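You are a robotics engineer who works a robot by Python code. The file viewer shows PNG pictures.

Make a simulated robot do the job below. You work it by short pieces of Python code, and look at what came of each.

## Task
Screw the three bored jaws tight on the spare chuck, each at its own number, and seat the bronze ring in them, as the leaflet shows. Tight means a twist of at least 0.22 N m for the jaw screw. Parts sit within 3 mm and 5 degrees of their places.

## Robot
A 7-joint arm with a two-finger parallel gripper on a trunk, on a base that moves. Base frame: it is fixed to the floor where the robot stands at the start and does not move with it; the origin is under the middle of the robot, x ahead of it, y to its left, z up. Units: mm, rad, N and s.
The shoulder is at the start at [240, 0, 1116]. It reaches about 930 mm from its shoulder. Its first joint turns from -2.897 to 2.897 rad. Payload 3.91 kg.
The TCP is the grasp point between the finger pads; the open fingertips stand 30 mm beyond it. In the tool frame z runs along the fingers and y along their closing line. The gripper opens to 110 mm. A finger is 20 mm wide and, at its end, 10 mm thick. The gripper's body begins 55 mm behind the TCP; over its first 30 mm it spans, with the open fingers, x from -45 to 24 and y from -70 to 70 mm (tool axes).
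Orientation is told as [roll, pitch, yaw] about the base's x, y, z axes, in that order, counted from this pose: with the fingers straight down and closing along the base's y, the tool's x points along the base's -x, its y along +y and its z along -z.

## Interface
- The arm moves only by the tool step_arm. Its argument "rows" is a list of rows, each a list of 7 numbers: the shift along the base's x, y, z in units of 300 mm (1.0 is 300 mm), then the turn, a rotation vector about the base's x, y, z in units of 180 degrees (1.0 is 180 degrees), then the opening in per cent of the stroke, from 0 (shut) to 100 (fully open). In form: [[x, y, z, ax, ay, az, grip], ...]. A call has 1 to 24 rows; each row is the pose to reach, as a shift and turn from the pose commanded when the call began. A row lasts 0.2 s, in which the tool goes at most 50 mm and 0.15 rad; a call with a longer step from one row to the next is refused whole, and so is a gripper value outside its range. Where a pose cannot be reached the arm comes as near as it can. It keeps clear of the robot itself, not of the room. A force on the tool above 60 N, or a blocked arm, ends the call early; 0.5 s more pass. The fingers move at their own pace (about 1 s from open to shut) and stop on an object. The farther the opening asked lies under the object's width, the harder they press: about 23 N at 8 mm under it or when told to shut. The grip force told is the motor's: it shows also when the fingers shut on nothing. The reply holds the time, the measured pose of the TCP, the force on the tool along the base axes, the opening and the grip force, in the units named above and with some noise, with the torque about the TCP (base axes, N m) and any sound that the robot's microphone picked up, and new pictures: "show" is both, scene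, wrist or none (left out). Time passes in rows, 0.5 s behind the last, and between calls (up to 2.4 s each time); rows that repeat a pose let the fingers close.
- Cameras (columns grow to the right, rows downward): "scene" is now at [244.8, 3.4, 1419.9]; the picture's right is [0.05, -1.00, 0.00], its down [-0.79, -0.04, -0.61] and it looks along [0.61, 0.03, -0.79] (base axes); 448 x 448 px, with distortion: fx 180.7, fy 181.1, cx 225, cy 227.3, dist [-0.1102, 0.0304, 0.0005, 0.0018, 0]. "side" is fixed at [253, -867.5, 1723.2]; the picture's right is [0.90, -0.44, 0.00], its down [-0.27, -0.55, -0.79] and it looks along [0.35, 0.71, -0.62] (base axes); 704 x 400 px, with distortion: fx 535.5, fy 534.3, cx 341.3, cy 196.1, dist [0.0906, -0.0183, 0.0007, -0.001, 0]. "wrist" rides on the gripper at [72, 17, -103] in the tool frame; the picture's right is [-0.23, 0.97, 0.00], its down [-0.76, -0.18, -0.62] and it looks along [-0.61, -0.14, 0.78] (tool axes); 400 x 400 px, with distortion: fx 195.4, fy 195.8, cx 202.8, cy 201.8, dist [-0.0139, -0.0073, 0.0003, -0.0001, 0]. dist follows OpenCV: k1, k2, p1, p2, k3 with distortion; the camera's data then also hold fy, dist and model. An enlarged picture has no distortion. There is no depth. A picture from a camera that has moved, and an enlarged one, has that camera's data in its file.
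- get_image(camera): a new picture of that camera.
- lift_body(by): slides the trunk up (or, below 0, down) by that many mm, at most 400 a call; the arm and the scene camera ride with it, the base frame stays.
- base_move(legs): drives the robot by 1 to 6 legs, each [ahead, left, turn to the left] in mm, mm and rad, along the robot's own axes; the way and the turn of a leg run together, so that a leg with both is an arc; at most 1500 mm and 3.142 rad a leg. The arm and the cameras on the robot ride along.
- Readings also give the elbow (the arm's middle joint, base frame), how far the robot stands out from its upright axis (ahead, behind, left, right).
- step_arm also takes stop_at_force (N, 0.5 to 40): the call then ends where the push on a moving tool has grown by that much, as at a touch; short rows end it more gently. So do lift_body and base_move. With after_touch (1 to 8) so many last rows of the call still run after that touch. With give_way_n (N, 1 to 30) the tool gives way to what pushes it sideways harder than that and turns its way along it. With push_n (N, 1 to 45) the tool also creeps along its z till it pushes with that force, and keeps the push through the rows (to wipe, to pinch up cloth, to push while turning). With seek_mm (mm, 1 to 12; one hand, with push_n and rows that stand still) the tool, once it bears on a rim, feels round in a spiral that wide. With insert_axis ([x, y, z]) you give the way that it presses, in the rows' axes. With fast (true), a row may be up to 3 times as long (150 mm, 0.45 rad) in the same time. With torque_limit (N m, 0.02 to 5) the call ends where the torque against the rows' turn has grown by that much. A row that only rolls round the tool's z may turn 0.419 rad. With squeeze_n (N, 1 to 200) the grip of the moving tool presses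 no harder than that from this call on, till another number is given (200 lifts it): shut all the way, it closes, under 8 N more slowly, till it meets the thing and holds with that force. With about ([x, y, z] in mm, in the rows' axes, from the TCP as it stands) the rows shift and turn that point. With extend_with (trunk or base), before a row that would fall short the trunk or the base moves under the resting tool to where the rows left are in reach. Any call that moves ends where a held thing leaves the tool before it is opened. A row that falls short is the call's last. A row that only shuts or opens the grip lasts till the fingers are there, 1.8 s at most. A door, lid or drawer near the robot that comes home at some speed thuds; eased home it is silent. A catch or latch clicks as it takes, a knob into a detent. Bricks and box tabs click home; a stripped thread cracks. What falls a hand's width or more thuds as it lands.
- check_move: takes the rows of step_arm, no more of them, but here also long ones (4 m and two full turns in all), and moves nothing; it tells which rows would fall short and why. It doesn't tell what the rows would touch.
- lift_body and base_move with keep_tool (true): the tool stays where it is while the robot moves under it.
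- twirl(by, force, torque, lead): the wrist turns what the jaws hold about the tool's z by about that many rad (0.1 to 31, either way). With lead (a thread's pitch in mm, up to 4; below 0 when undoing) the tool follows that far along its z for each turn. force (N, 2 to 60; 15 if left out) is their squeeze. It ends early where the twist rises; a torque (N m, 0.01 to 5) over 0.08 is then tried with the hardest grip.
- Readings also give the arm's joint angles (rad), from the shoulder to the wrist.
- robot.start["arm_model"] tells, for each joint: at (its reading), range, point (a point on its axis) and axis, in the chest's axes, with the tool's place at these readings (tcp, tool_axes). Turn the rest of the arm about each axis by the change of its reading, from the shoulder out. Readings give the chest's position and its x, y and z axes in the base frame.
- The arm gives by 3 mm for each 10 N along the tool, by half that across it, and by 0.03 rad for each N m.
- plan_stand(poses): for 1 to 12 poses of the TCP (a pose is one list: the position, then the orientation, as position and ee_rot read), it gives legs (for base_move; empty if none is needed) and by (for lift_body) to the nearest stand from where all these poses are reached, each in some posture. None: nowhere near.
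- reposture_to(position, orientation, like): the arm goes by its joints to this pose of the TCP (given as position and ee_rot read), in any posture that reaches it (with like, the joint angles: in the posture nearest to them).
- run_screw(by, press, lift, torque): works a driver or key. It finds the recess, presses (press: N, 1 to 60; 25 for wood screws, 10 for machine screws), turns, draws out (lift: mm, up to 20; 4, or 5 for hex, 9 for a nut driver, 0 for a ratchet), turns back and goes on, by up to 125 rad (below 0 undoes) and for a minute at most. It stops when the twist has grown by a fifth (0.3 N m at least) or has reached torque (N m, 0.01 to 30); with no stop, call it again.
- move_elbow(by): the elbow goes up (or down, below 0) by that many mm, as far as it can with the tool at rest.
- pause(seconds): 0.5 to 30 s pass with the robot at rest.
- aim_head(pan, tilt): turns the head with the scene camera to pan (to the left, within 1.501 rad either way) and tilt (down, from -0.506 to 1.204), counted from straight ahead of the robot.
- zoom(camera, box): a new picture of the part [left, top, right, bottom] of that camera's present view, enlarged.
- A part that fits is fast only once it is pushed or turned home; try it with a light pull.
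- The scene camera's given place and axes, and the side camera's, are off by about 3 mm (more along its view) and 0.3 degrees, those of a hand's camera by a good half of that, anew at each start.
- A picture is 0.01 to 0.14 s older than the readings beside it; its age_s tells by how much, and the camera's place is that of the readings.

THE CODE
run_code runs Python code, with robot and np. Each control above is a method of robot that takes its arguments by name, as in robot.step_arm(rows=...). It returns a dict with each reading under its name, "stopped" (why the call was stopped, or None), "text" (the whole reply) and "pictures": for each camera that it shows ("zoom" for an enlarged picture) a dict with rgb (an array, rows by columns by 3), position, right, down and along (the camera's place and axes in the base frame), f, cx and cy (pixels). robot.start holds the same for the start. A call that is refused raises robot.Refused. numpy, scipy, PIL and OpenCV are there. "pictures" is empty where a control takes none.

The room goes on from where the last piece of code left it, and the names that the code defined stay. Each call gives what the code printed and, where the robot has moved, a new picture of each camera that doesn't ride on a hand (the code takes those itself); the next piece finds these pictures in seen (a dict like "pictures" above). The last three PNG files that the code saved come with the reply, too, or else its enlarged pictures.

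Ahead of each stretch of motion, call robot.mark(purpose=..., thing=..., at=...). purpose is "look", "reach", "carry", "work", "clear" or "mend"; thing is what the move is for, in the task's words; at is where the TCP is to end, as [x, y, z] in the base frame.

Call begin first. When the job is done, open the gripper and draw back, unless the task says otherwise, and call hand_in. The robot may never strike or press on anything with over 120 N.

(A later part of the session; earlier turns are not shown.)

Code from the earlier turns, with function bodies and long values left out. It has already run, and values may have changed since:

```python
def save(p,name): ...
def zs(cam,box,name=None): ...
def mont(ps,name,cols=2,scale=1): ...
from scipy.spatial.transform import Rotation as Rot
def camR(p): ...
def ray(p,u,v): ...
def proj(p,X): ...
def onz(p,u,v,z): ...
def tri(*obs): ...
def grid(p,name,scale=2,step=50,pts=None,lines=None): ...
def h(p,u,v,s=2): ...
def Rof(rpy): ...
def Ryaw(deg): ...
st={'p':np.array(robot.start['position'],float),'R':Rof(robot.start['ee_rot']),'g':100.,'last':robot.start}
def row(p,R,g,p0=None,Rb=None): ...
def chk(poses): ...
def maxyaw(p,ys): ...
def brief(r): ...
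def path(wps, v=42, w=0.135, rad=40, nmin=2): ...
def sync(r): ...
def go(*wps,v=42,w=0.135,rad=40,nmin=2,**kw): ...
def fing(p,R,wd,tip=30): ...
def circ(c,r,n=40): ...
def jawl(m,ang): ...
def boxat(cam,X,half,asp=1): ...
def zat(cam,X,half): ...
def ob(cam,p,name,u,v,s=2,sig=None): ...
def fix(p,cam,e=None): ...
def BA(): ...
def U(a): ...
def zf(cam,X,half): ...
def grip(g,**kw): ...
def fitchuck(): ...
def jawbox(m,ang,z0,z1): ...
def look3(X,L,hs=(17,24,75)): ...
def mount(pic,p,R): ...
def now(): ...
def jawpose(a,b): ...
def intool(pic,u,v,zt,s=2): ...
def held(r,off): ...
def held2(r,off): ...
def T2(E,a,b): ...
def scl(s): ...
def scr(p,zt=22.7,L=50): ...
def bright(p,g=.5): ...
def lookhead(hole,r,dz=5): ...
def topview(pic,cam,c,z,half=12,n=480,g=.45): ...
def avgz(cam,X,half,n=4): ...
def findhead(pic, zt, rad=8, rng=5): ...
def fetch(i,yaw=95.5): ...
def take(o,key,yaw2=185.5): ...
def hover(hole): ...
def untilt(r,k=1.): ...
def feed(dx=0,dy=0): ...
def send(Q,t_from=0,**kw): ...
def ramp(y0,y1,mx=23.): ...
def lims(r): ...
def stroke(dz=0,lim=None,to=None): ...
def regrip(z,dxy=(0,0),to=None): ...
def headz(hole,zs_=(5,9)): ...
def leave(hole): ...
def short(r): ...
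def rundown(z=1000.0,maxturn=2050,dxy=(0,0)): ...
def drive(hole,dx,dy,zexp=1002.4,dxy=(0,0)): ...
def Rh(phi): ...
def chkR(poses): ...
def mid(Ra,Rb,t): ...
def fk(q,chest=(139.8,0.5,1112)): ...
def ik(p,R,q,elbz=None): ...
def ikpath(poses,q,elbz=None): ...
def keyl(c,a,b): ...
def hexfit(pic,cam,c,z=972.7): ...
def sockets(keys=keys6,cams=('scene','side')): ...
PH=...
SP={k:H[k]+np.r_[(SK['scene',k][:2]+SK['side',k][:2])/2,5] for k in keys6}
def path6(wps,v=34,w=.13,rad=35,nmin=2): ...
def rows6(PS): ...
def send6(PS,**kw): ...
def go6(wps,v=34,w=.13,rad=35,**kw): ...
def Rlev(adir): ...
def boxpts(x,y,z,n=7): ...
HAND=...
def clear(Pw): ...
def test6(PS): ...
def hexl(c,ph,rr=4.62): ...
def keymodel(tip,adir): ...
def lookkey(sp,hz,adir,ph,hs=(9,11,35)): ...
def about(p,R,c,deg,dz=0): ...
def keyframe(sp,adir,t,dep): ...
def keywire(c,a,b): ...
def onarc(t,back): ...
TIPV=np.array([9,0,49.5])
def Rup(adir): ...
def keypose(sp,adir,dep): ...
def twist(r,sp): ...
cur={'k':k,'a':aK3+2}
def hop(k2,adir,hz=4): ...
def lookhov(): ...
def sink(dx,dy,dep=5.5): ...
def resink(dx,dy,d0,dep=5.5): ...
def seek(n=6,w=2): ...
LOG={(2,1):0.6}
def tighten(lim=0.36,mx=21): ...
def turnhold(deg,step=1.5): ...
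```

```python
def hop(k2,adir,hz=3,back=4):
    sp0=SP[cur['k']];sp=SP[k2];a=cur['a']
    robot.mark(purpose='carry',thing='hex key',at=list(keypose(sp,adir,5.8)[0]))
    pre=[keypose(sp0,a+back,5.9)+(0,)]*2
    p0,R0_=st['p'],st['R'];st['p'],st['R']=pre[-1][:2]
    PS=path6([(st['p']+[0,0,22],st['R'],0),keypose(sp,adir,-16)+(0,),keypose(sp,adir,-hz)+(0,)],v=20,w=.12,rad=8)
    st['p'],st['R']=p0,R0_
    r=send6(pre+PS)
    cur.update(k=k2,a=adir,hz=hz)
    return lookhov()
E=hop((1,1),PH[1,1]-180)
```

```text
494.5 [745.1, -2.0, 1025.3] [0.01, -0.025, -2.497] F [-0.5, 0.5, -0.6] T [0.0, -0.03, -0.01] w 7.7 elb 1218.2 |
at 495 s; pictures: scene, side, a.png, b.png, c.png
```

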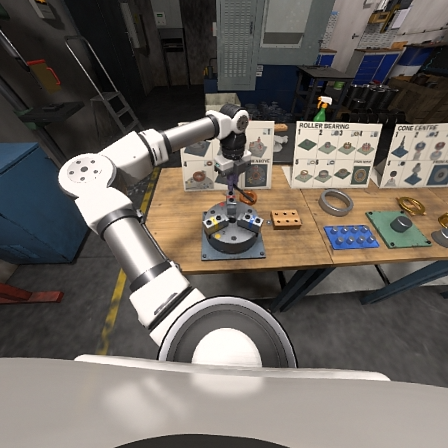

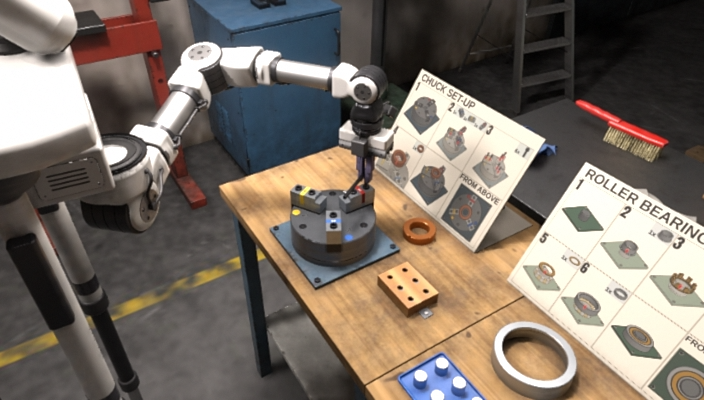

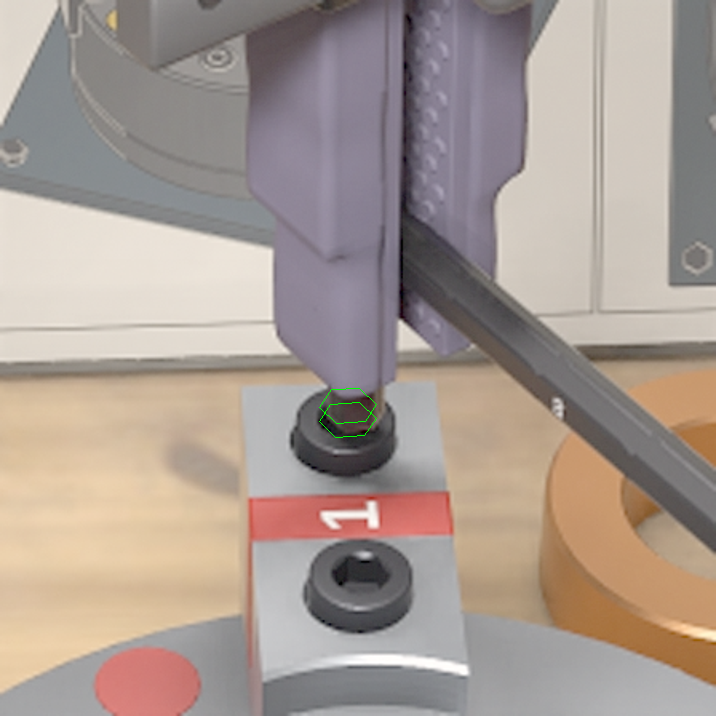

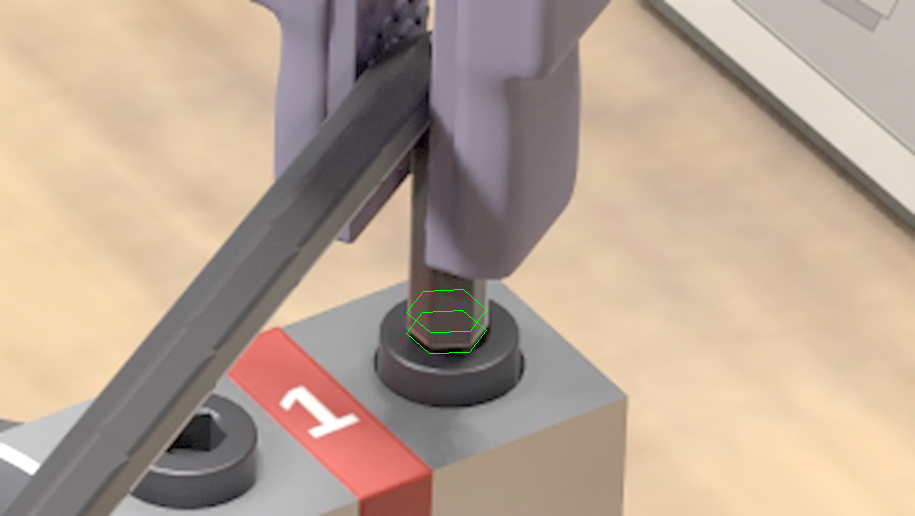

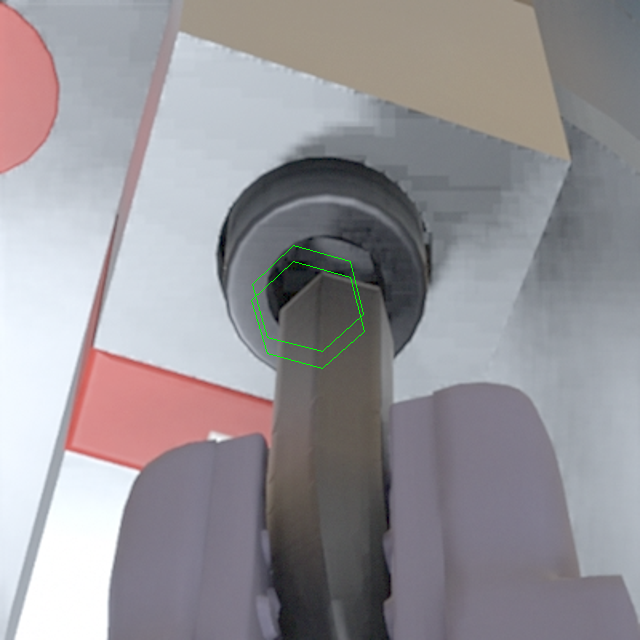

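```python
def seat(dx,dy,dz=-1,roll=0):
    sp=SP[cur['k']]
    robot.mark(purpose='work',thing='jaw screw',at=list(keypose(sp,cur['a'],5.9)[0]))
    R=st['R'];tip=st['p']+R@TIPV+[dx,dy,dz]
    R2=Rot.from_rotvec(U(cur['a'])*-roll).as_matrix()@R
    r=send6([(tip-R2@TIPV,R2,0)])
    r=seek();w=r.get('the tool went since the first touch')
    z=(r['position'][2]+now()[0][2])/2
    return sp[2]+49.5-z>3.8
if seat(0.9,1.5,roll=0.006):
    r=turnhold(8)
cur['hz']=-5.9;E=lookhov()
```

```text
495.0 [745.6, 0.5, 1023.8] [0.001, -0.02, -2.495] F [-0.5, -0.2, 0.0] T [0.0, -0.01, 0.0] w 7.7 elb 1217.5 |  
clock:498.3 | position:[745.6, -0.5, 1016.9] | ee_rot:[0.006, -0.009, -2.495] | force:[0.0, 0.0, 0.3] | wrist_torque:[0.01, -0.01, 0.02] | gripper_width:7.7 | grip_force:22.7 | stopped: stopped in row 3: it sank and bears again, or is held from two sides; the commanded pose is now the measured one
    {'mean force': [0.29, 0.04, 4.15], "joints allow a turn about the tool's z of": [4.538, -1.571], 'the tool went since the first touch': [-0.2, -1.0, -6.0], 'stopped in row 3': 'it sank and bears again, or is held from two sides; the commanded pose is now the measured one'}
depth 4.7
500.1 [745.3, -0.1, 1018.4] [0.003, -0.011, -2.62] F [2.1, -1.8, -0.3] T [0.19, 0.01, 0.43] w 7.9 elb 1215.0 |  
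steady twist 0.462 width 7.9
at 500 s; pictures: scene, side, a.png, b.png, c.png
```

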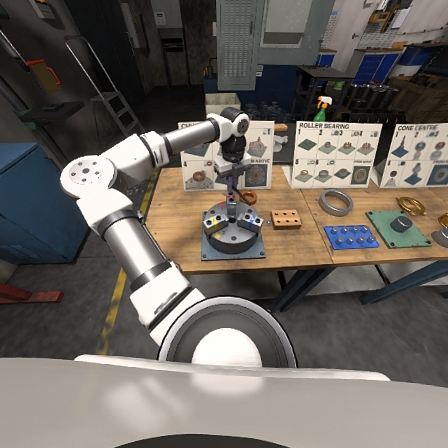

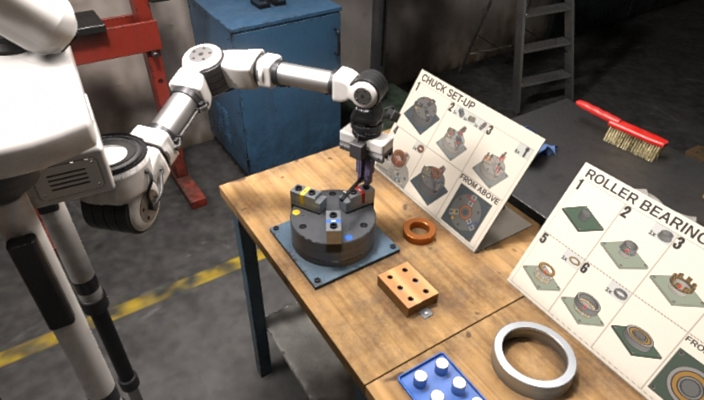

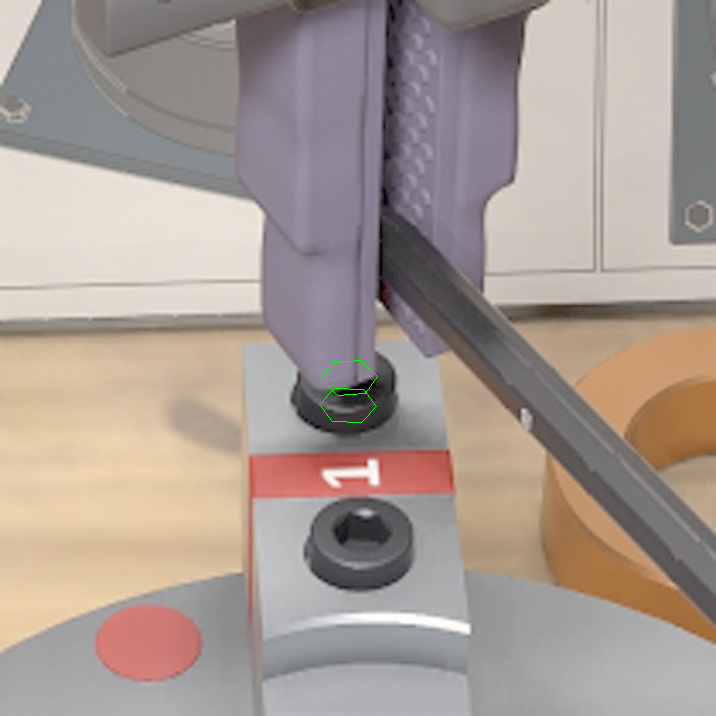

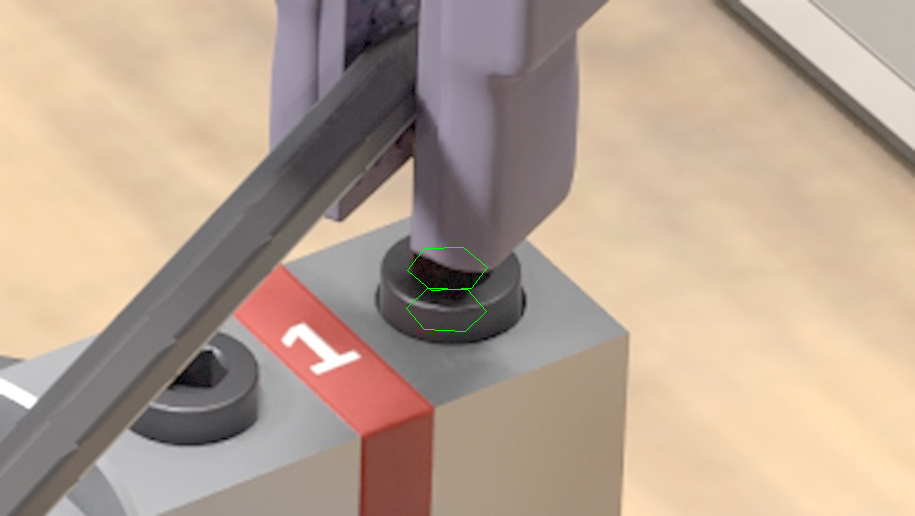

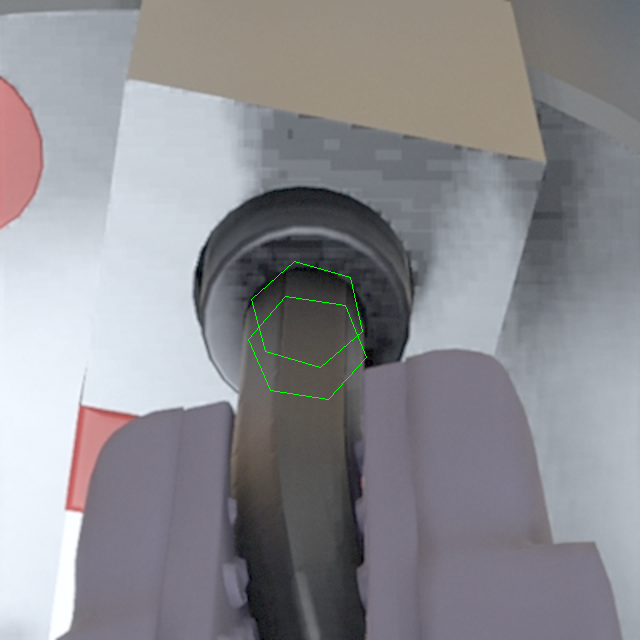

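```python
E=hop((3,0),PH[3,0]-180)
```

```text
502.9 [631.7, -56.1, 1026.5] [0.006, -0.014, -2.776] F [0.3, 0.6, 0.3] T [0.01, -0.01, 0.0] w 7.5 elb 1236.7 |
at 503 s; pictures: scene, side, a.png, b.png, c.png
```

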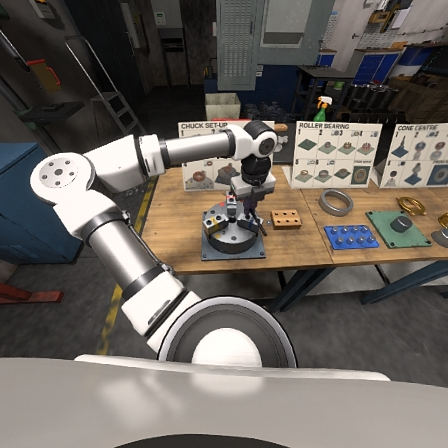

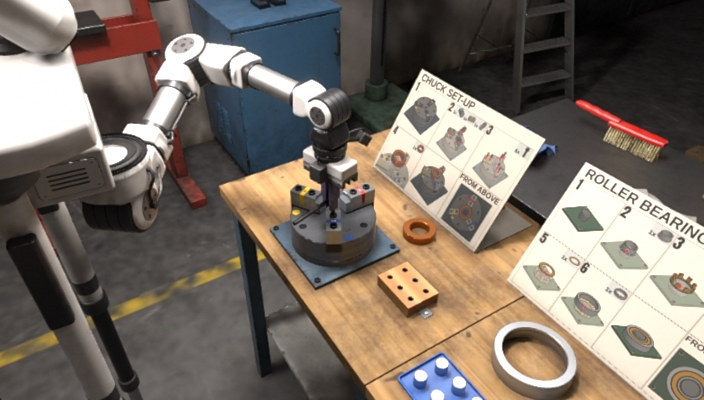

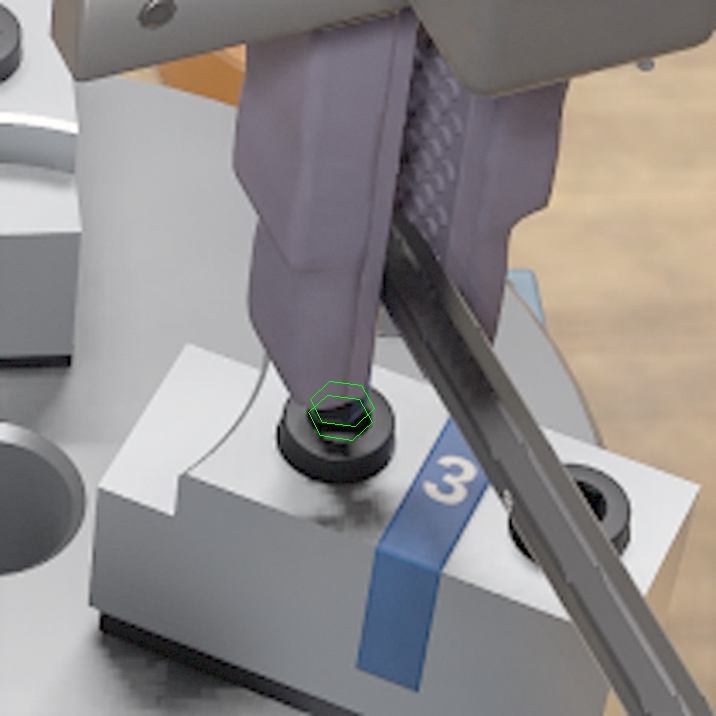

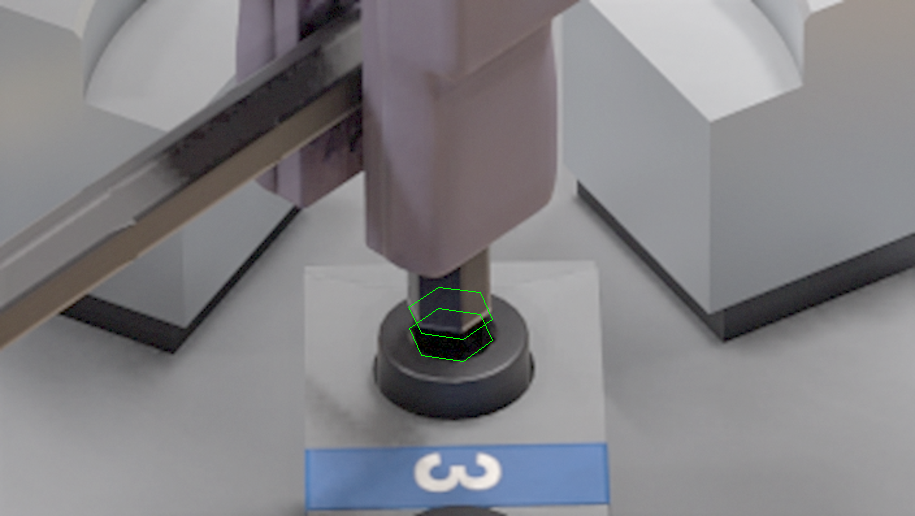

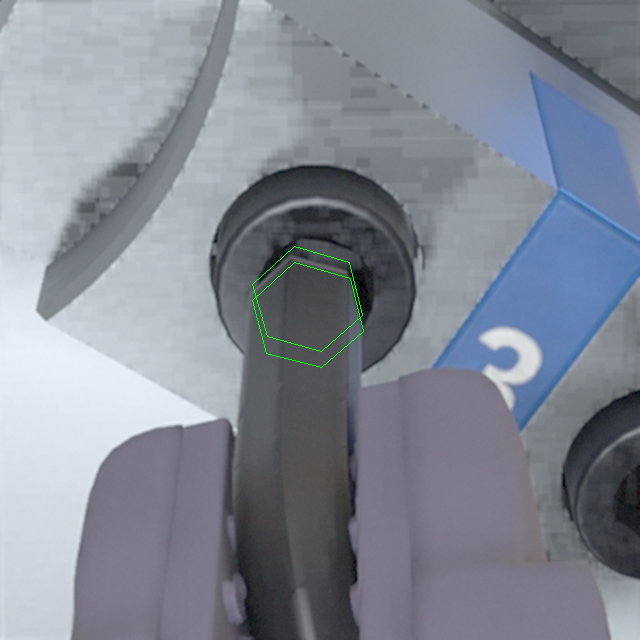

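```python
if seat(0.25,-0.8,-1.5,roll=0.004):
    r=turnhold(8)
    if LOG[cur['k']]>0.33: E=hop((3,1),PH[3,1]-240)
```

```text
503.4 [631.4, -57.6, 1024.1] [0.006, -0.014, -2.777] F [0.4, -0.3, 0.2] T [0.01, 0.02, -0.01] w 7.5 elb 1231.5 |  
clock:517.4 | position:[631.0, -57.9, 1016.4] | ee_rot:[-0.01, -0.005, -2.777] | force:[-0.6, 1.7, 0.3] | wrist_torque:[0.06, 0.02, 0.05] | gripper_width:7.5 | grip_force:23.2 | stopped: stopped in row 3: it sank and bears again, or is held from two sides; the commanded pose is now the measured one
    {'mean force': [-0.07, -0.89, 5.36], "joints allow a turn about the tool's z of": [4.538, -1.571], 'the tool went since the first touch': [-1.1, -1.9, -0.9], 'stopped in row 3': 'it sank and bears again, or is held from two sides; the commanded pose is now the measured one'}
depth 5.8
519.0 [630.8, -56.7, 1017.1] [-0.01, -0.007, -2.904] F [0.5, 2.6, -0.5] T [0.15, 0.15, 0.4] w 8.2 elb 1230.1 |  
steady twist 0.393 width 8.2
521.0 [616.5, -87.3, 1023.7] [-0.008, -0.005, 3.094] F [0.5, 0.2, -0.7] T [0.02, 0.0, 0.0] w 7.6 elb 1232.1 |
at 521 s; pictures: scene, side, a.png, b.png, c.png
```

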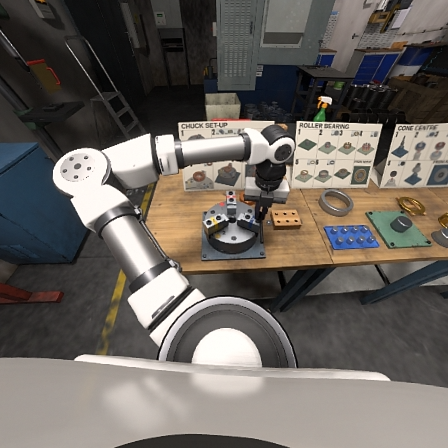

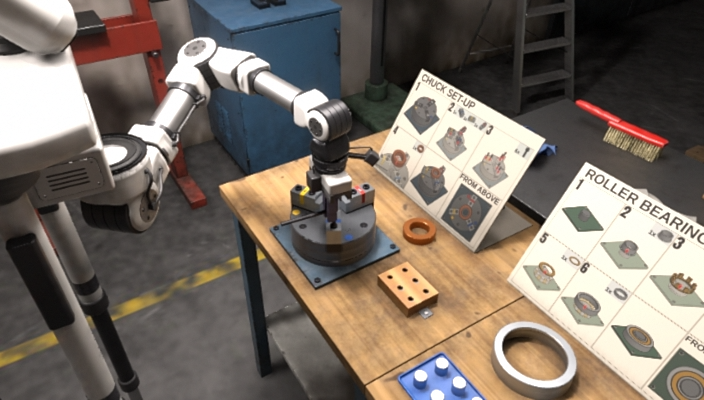

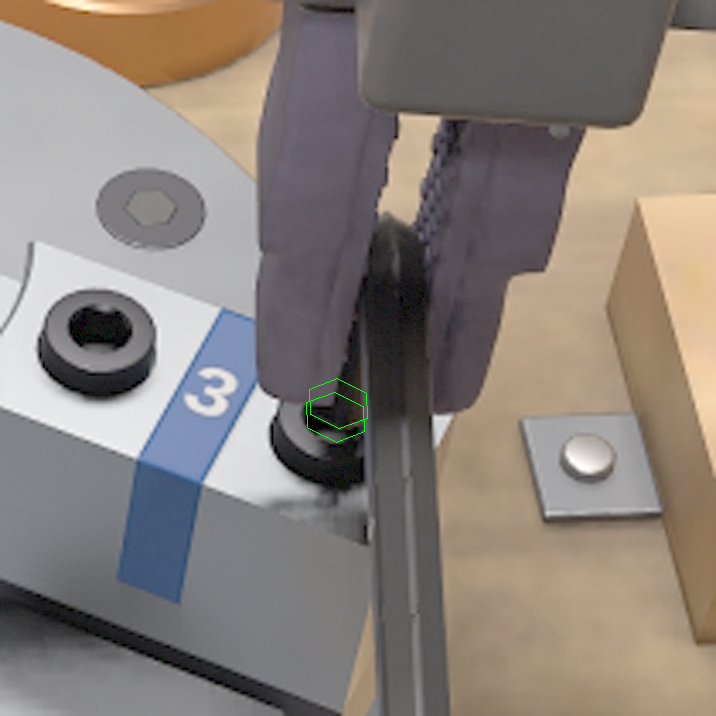

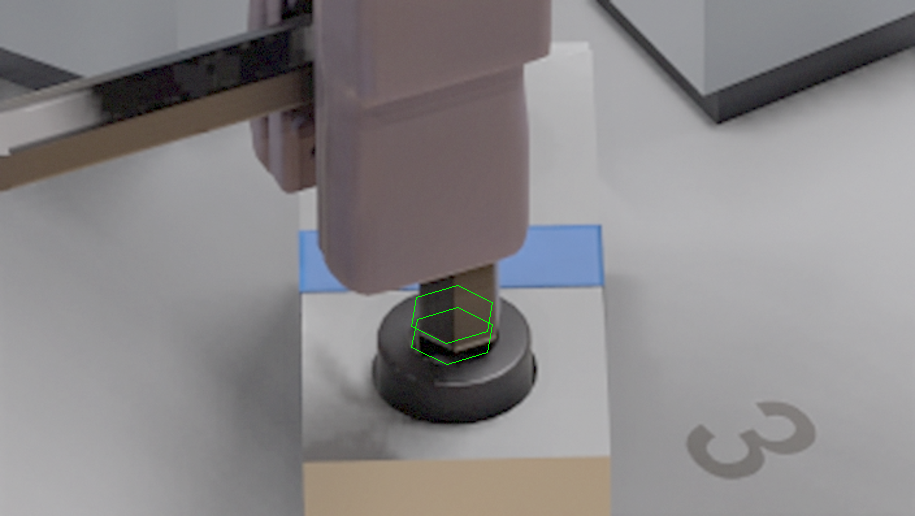

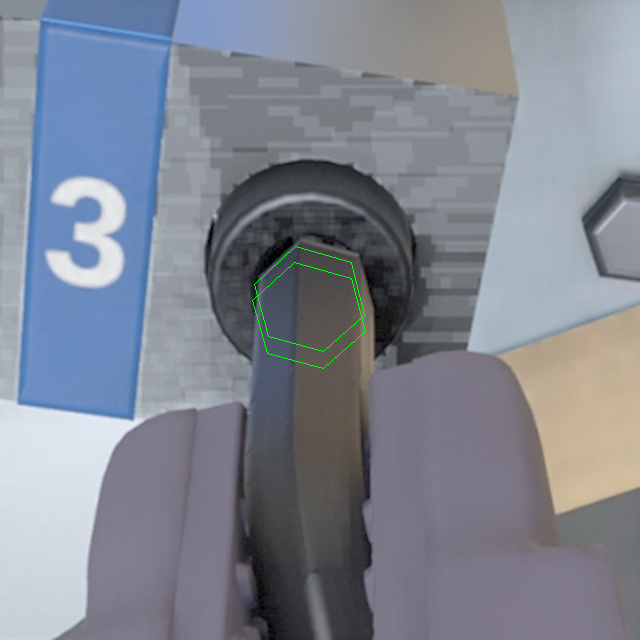

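```python
def seat2(dx,dy,hz,roll=0):
    sp=SP[cur['k']]
    robot.mark(purpose='work',thing='jaw screw',at=list(keypose(sp,cur['a'],5.9)[0]))
    R=st['R'];tip=st['p']+R@TIPV+[dx,dy,0]
    R2=Rot.from_rotvec(U(cur['a'])*-roll).as_matrix()@R
    z0=(st['last']['position'][2]+now()[0][2])/2
    ds=[hz-1.2,hz,hz+1,hz+2,hz+3.3,hz+4.6,hz+5.5,hz+5.5]
    r=send6([(tip-[0,0,d]-R2@TIPV,R2,0) for d in ds],stop_at_force=6)
    dn=z0-(r['position'][2]+now()[0][2])/2-hz;print('in by',round(dn,1))
    if r['stopped'] and dn<3.3:
        r=seek();dn=z0-(r['position'][2]+now()[0][2])/2-hz;print('in by',round(dn,1))
    return dn>3.5
if seat2(-0.45,0.3,2.2,roll=-0.006):
    r=turnhold(8)
cur['hz']=-5.9;E=lookhov()
```

```text
522.9 [616.4, -87.6, 1018.0] [-0.004, -0.003, 3.096] F [0.7, 3.5, 1.5] T [0.1, -0.06, 0.0] w 7.6 elb 1226.0 |  
in by 4.1
524.6 [616.8, -86.7, 1017.4] [-0.005, -0.009, 2.969] F [1.1, -1.2, 0.3] T [0.2, 0.06, 0.38] w 7.8 elb 1223.0 |  
steady twist 0.384 width 7.8
at 525 s; pictures: scene, side, a.png, b.png, c.png
```

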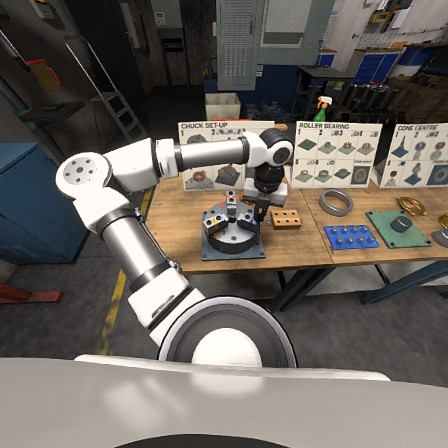

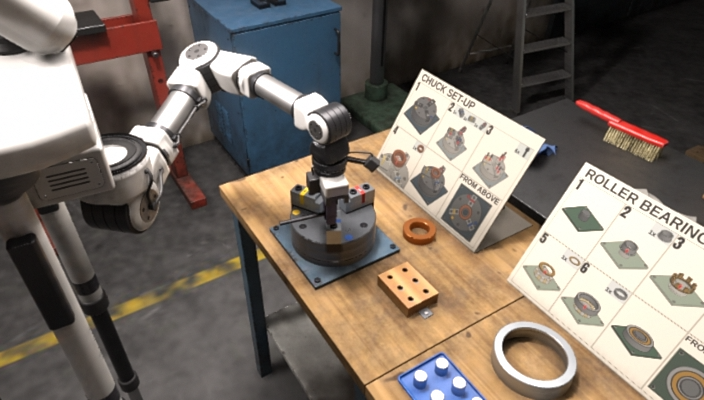

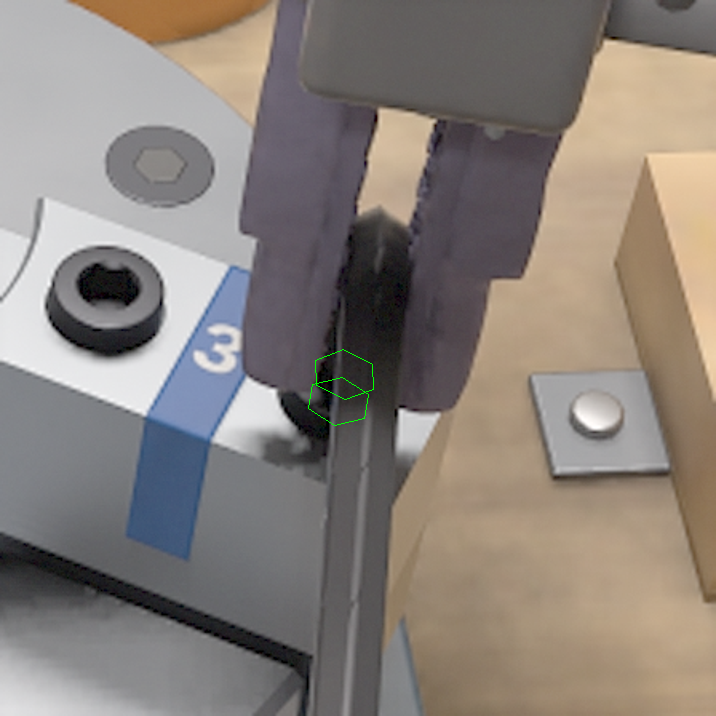

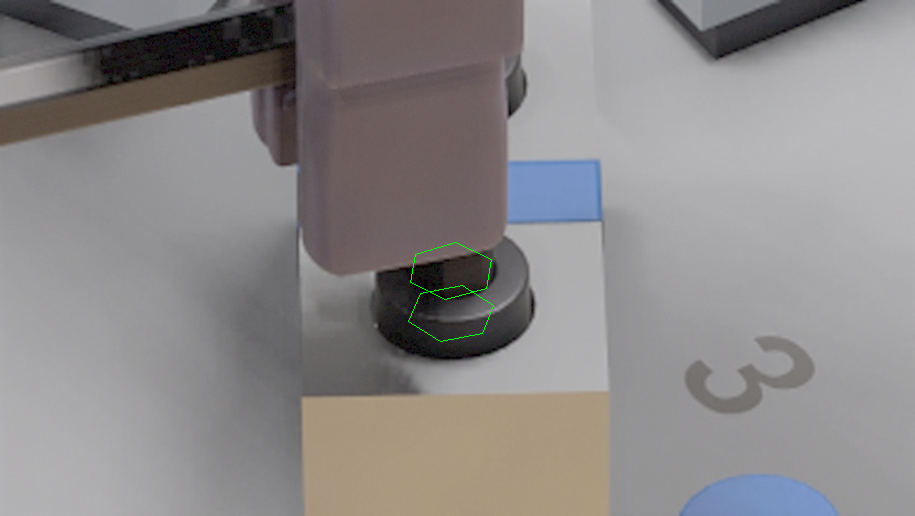

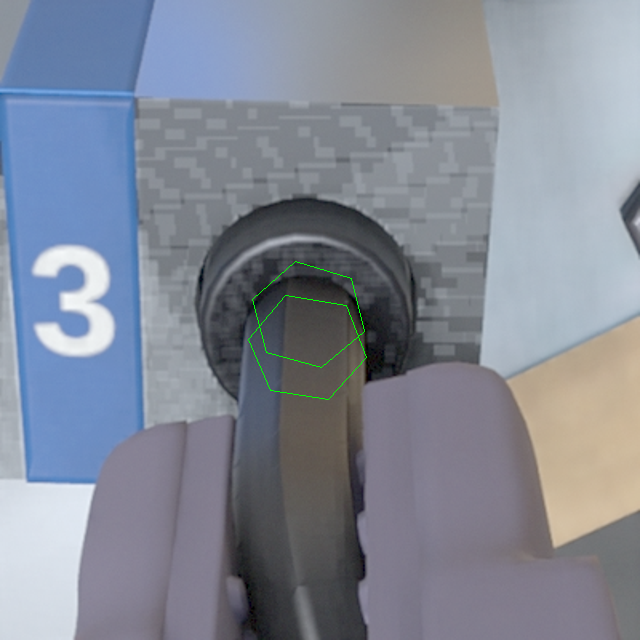

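```python
E=hop((2,0),PH[2,0]-180)
```

```text
527.4 [621.0, 37.5, 1025.5] [-0.002, -0.006, -2.972] F [0.1, -0.8, 0.7] T [0.03, -0.01, 0.03] w 7.8 elb 1215.0 |
at 527 s; pictures: scene, side, a.png, b.png, c.png
```

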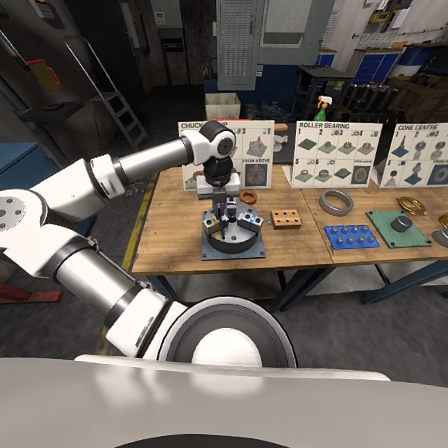

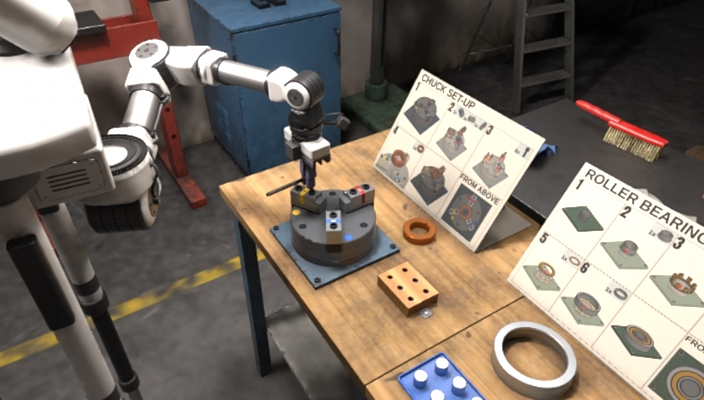

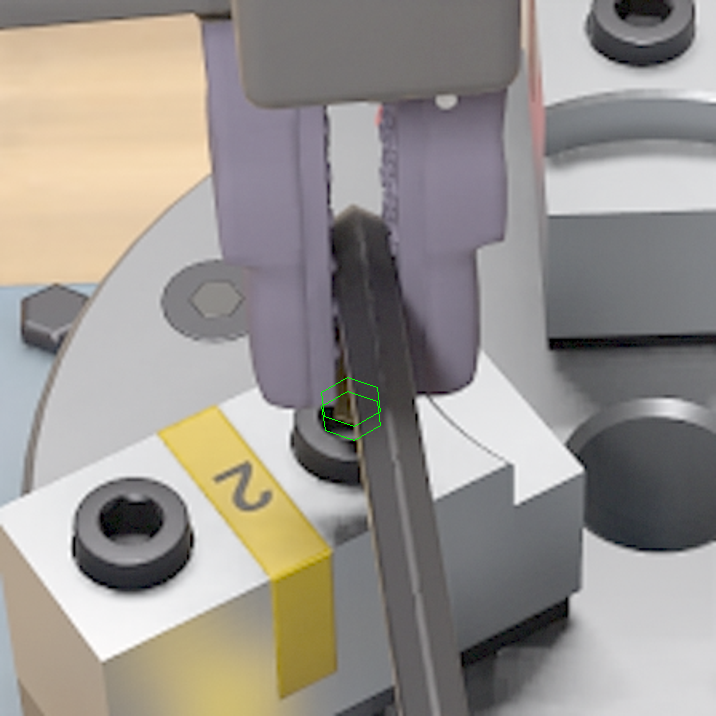

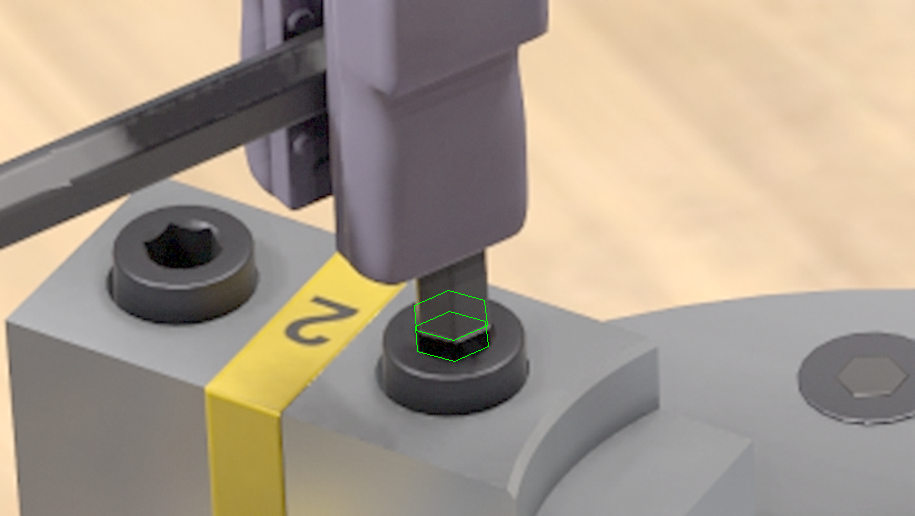

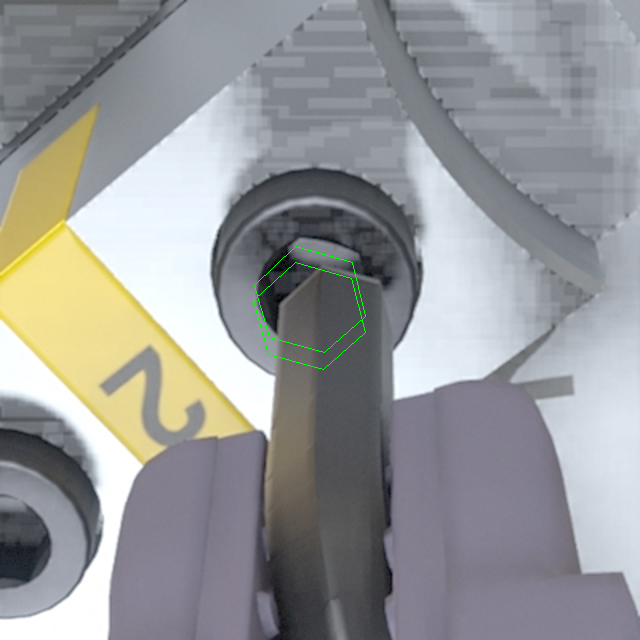

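```python
ok=seat2(0.7,1.7,3.0)
print(ok)
if ok:
    r=turnhold(8)
    print(r['text'])
sp=SP[(2,0)]
E=[zat('scene',sp+[0,0,8],14),zat('side',sp+[0,0,8],14),zat('wrist',sp+[0,0,8],40)]
for p_,c_,n_ in zip(E,('scene','side','wrist'),'abc'): grid(bright(fix(p_,c_),.5),n_+'.png',1.4)
```

```text
529.2 [621.0, 38.6, 1018.9] [-0.002, -0.006, -2.972] F [-0.6, -0.4, 0.2] T [0.01, -0.02, -0.03] w 7.8 elb 1211.3 |  
in by 4.7
True
530.9 [621.6, 40.6, 1017.5] [-0.004, -0.01, -3.098] F [-0.5, -3.5, -0.2] T [0.11, 0.09, 0.41] w 8.0 elb 1208.5 |  
steady twist 0.437 width 8.0
clock: 530.9
position: [621.6, 40.6, 1017.5]
ee_rot: [-0.004, -0.01, -3.098]
force: [-0.5, -3.5, -0.2]
mean force: [0.28, -3.02, -0.62]
wrist_torque: [0.11, 0.09, 0.41]
gripper_width: 8.0
grip_force: 22.6
joint angles: [-1.227, 1.831, 1.379, 2.157, 1.243, 1.592, -1.002]
elbow: [390.2, 316.7, 1208.5]
joints allow a turn about the tool's z of: [4.014, -1.745]
trunk travel left (down, up): [-625.0, 58.0]
robot x, y, heading: [-0.5, -0.8, -0.002]
stands out: [724.0, 340.0, 386.0, 340.0]
chest position: [140.3, 0.4, 1108.7]
chest axes: [[1.0, -0.0001, 0.0], [0.0001, 1.0, 0.0003], [0.0, -0.0003, 1.0]]
head pan, tilt: [0.045, 0.913]
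at 531 s; pictures: scene, side, a.png, b.png, c.png
```

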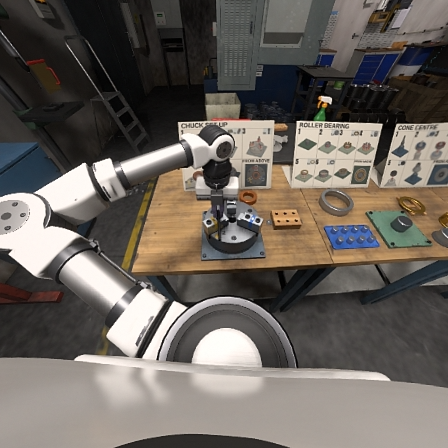

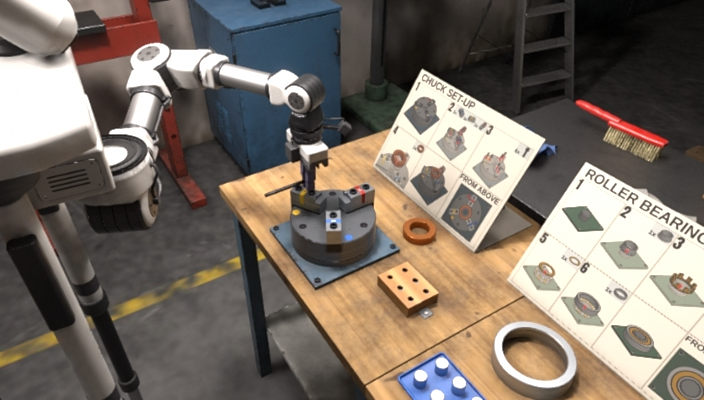

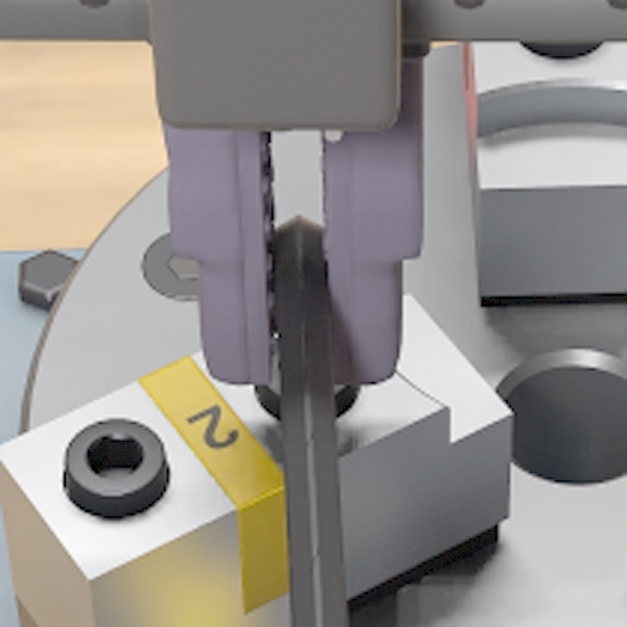

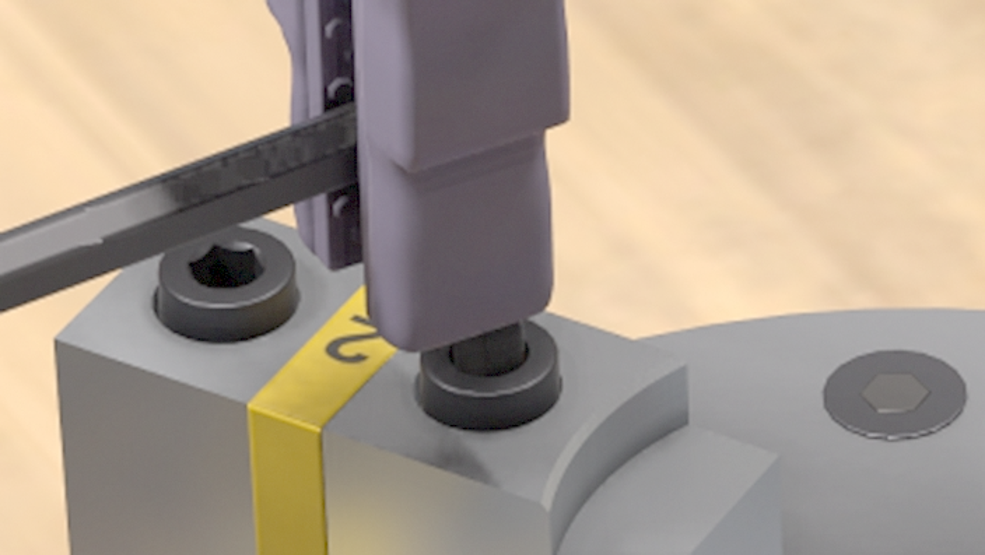

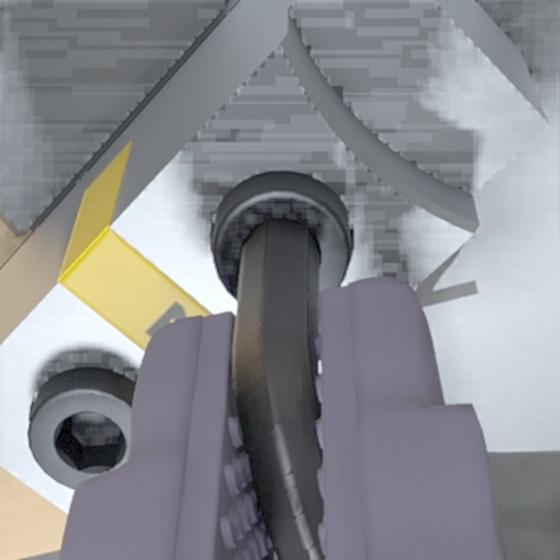

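```python
sp=SP[(2,0)]
adir=-174.
c_,a_,b_=keyframe(sp,adir,np.radians(0),6.0)
E=look3(c_+45*a_,keywire(c_,a_,b_),hs=(24,40,120))
print(now())
```

```text
(array([ 622.59,   39.27, 1017.05]), array([-0.  , -0.01, -3.1 ]))
at 531 s; pictures: a.png, b.png, c.png
```

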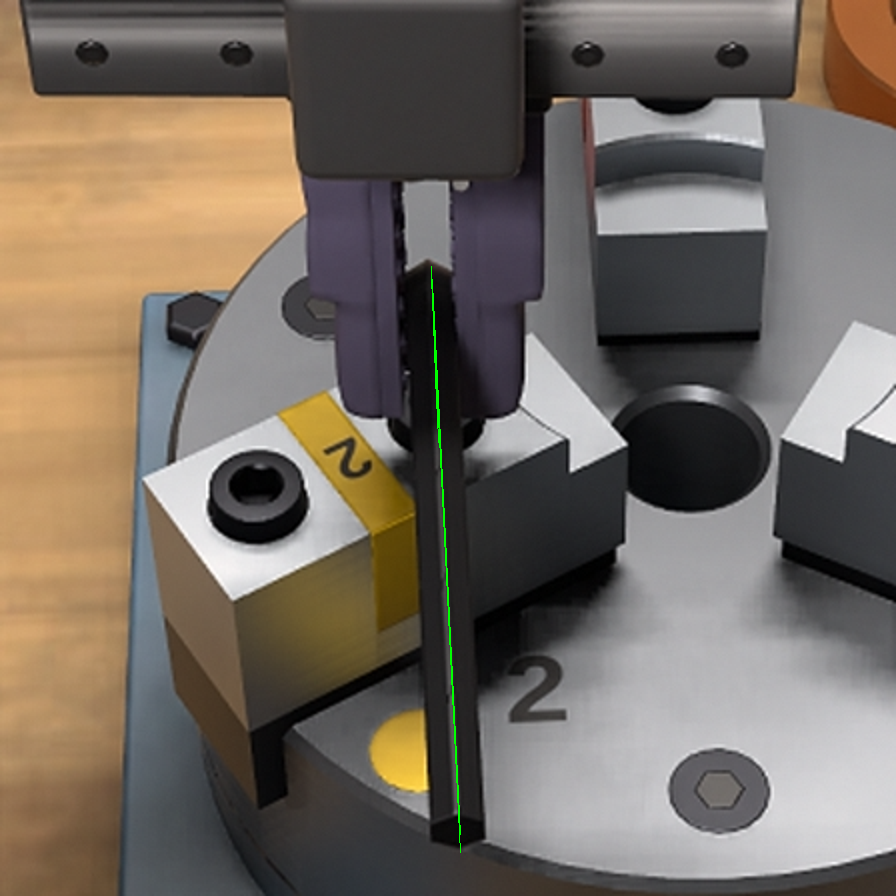

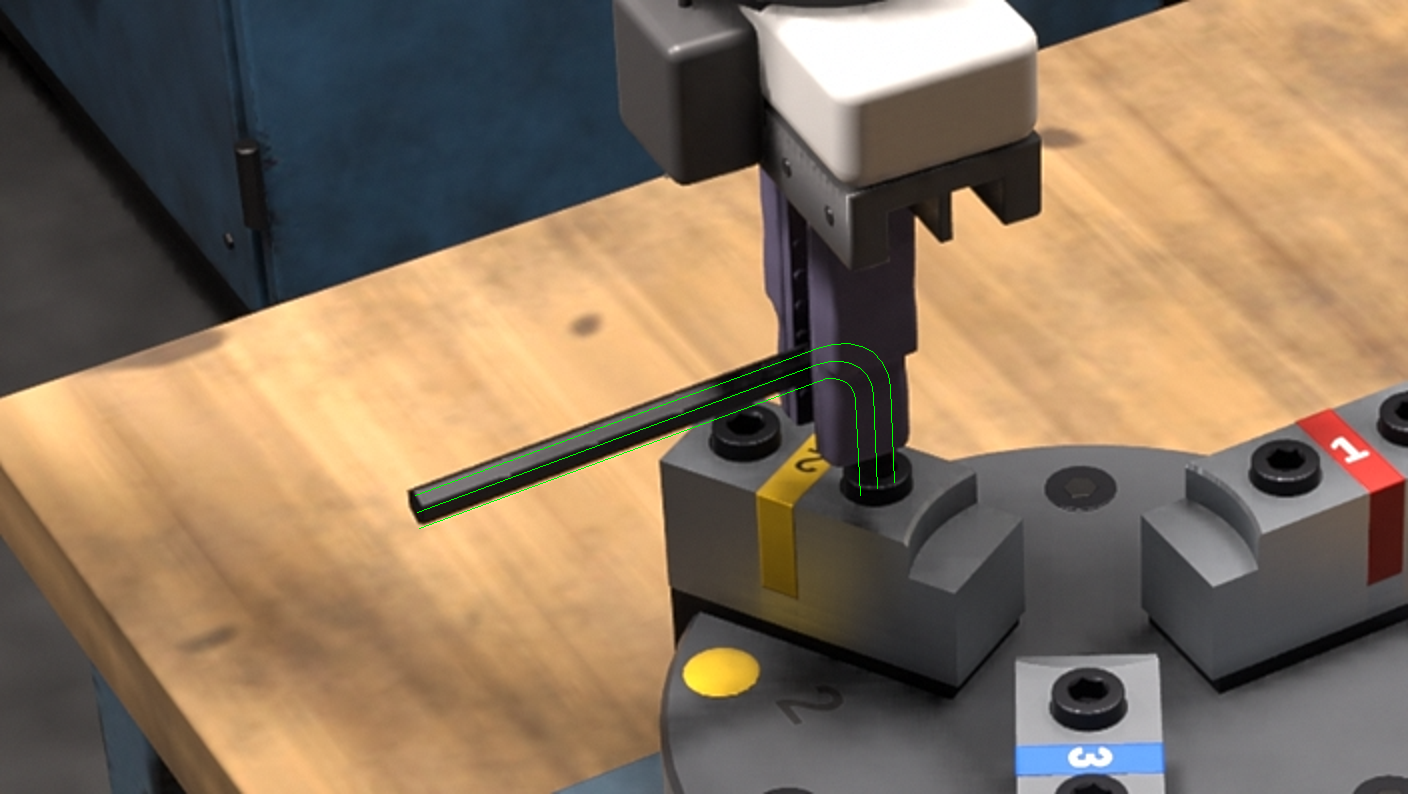

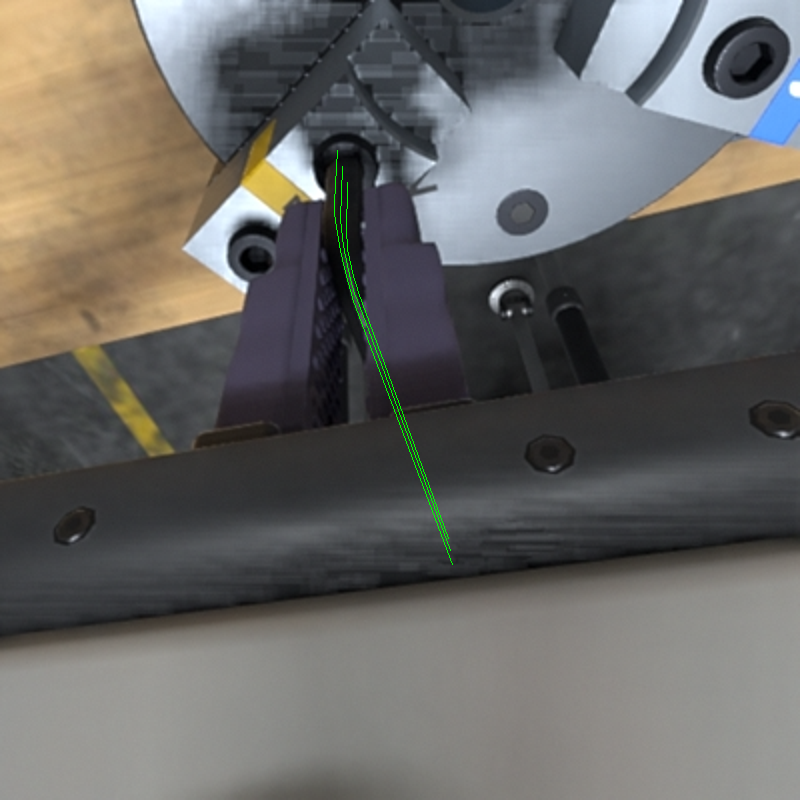

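```python
adir=-174.2
c_,a_,b_=keyframe(sp,adir,np.radians(3.7),6.0)
piv=c_+30*a_
Rl=np.c_[-a_,-b_,np.cross(a_,b_)]
Rv=Rup(adir)
def onarc2(t,back,g=26):
    R=mid(Rv,Rl,t);return (piv-R[:,2]*(26.0+back),R,g)
pu,Ru=keypose(sp,-174.2,5.9)
p0,R0_,g0=st['p'].copy(),st['R'].copy(),st['g']
pre=[(pu,Ru,0),(pu,Ru,0),(pu,Ru,26)]
st['p'],st['R'],st['g']=pu,Ru,26
PSw=path6([(pu+[0,0,12]+8*a_,Ru,26),onarc2(.1,2),onarc2(.3,4),onarc2(.5,4),onarc2(.7,4),onarc2(.88,4),onarc2(1,2)],v=12,w=.1,rad=10)
st['p'],st['R'],st['g']=p0,R0_,g0
print(len(PSw));test6(pre+PSw)
print(piv,PSw[-1][0]);print(HAND.min(0),HAND.max(0))
# finger clearance to the outer screw head of jaw 2
for p,R,g in PSw[-6:]:
    Fp=np.array([[x,s*(g*.55+t),zz] for x in(-12,0,12) for s in(1,-1) for zz,t in((30,10),(12,10),(10,15),(-10,15),(-30,16),(-50,16))])
    Wp=p+Fp@R.T;print(Wp[:,2].min().round(1),clear(Wp))
```

```text
19
clear [chuck,bench,j1,j2,j3,leaflet] [ 34.  83. 105.  32.  98. 266.] 22
every row is in reach
[ 596.91   37.03 1006.19] [ 594.08   64.88 1006.19]
[ -55.  -72. -260.] [105.  72. -55.]
983.1 [ 57. 135.  83.  11.  74. 340.]
982.3 [ 56. 134.  82.  11.  72. 340.]
980.8 [ 55. 133.  81.   9.  69. 339.]
978.5 [ 53. 131.  80.   6.  67. 338.]
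976.9 [ 51. 129.  78.   5.  64. 337.]
975.2 [ 50. 127.  78.   4.  63. 336.]
at 531 s; pictures: scene, side
```

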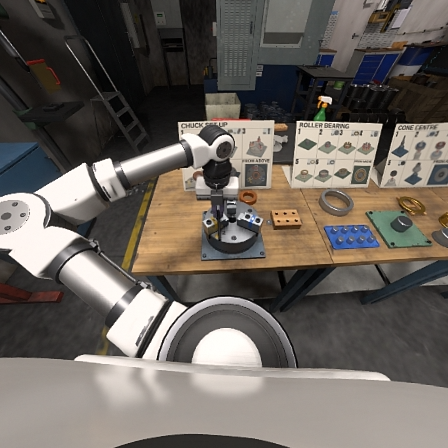

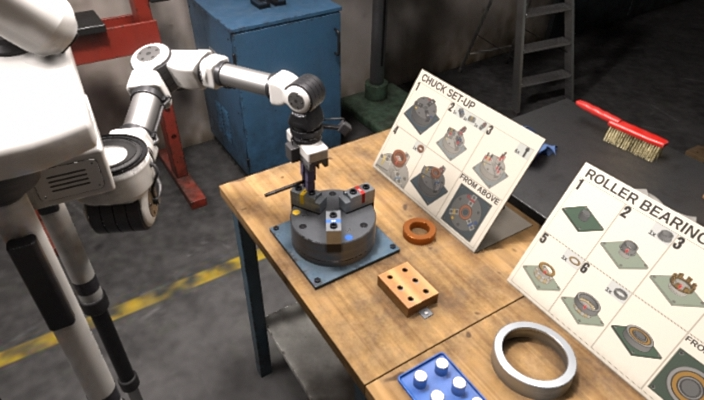

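```python
robot.mark(purpose='reach',thing='hex key',at=list(onarc2(1,0)[0]))
r=send6([(pu,Ru,0),(pu,Ru,0),(pu,Ru,22)])
E=look3(c_+45*a_,keywire(c_,a_,b_),hs=(24,40,120))
```

```text
532.0 [622.8, 40.3, 1017.3] [0.001, -0.011, -3.038] F [-0.5, -0.7, 0.5] T [0.05, -0.01, 0.02] w 23.7 elb 1207.8 |
at 534 s; pictures: scene, side, a.png, b.png, c.png
```

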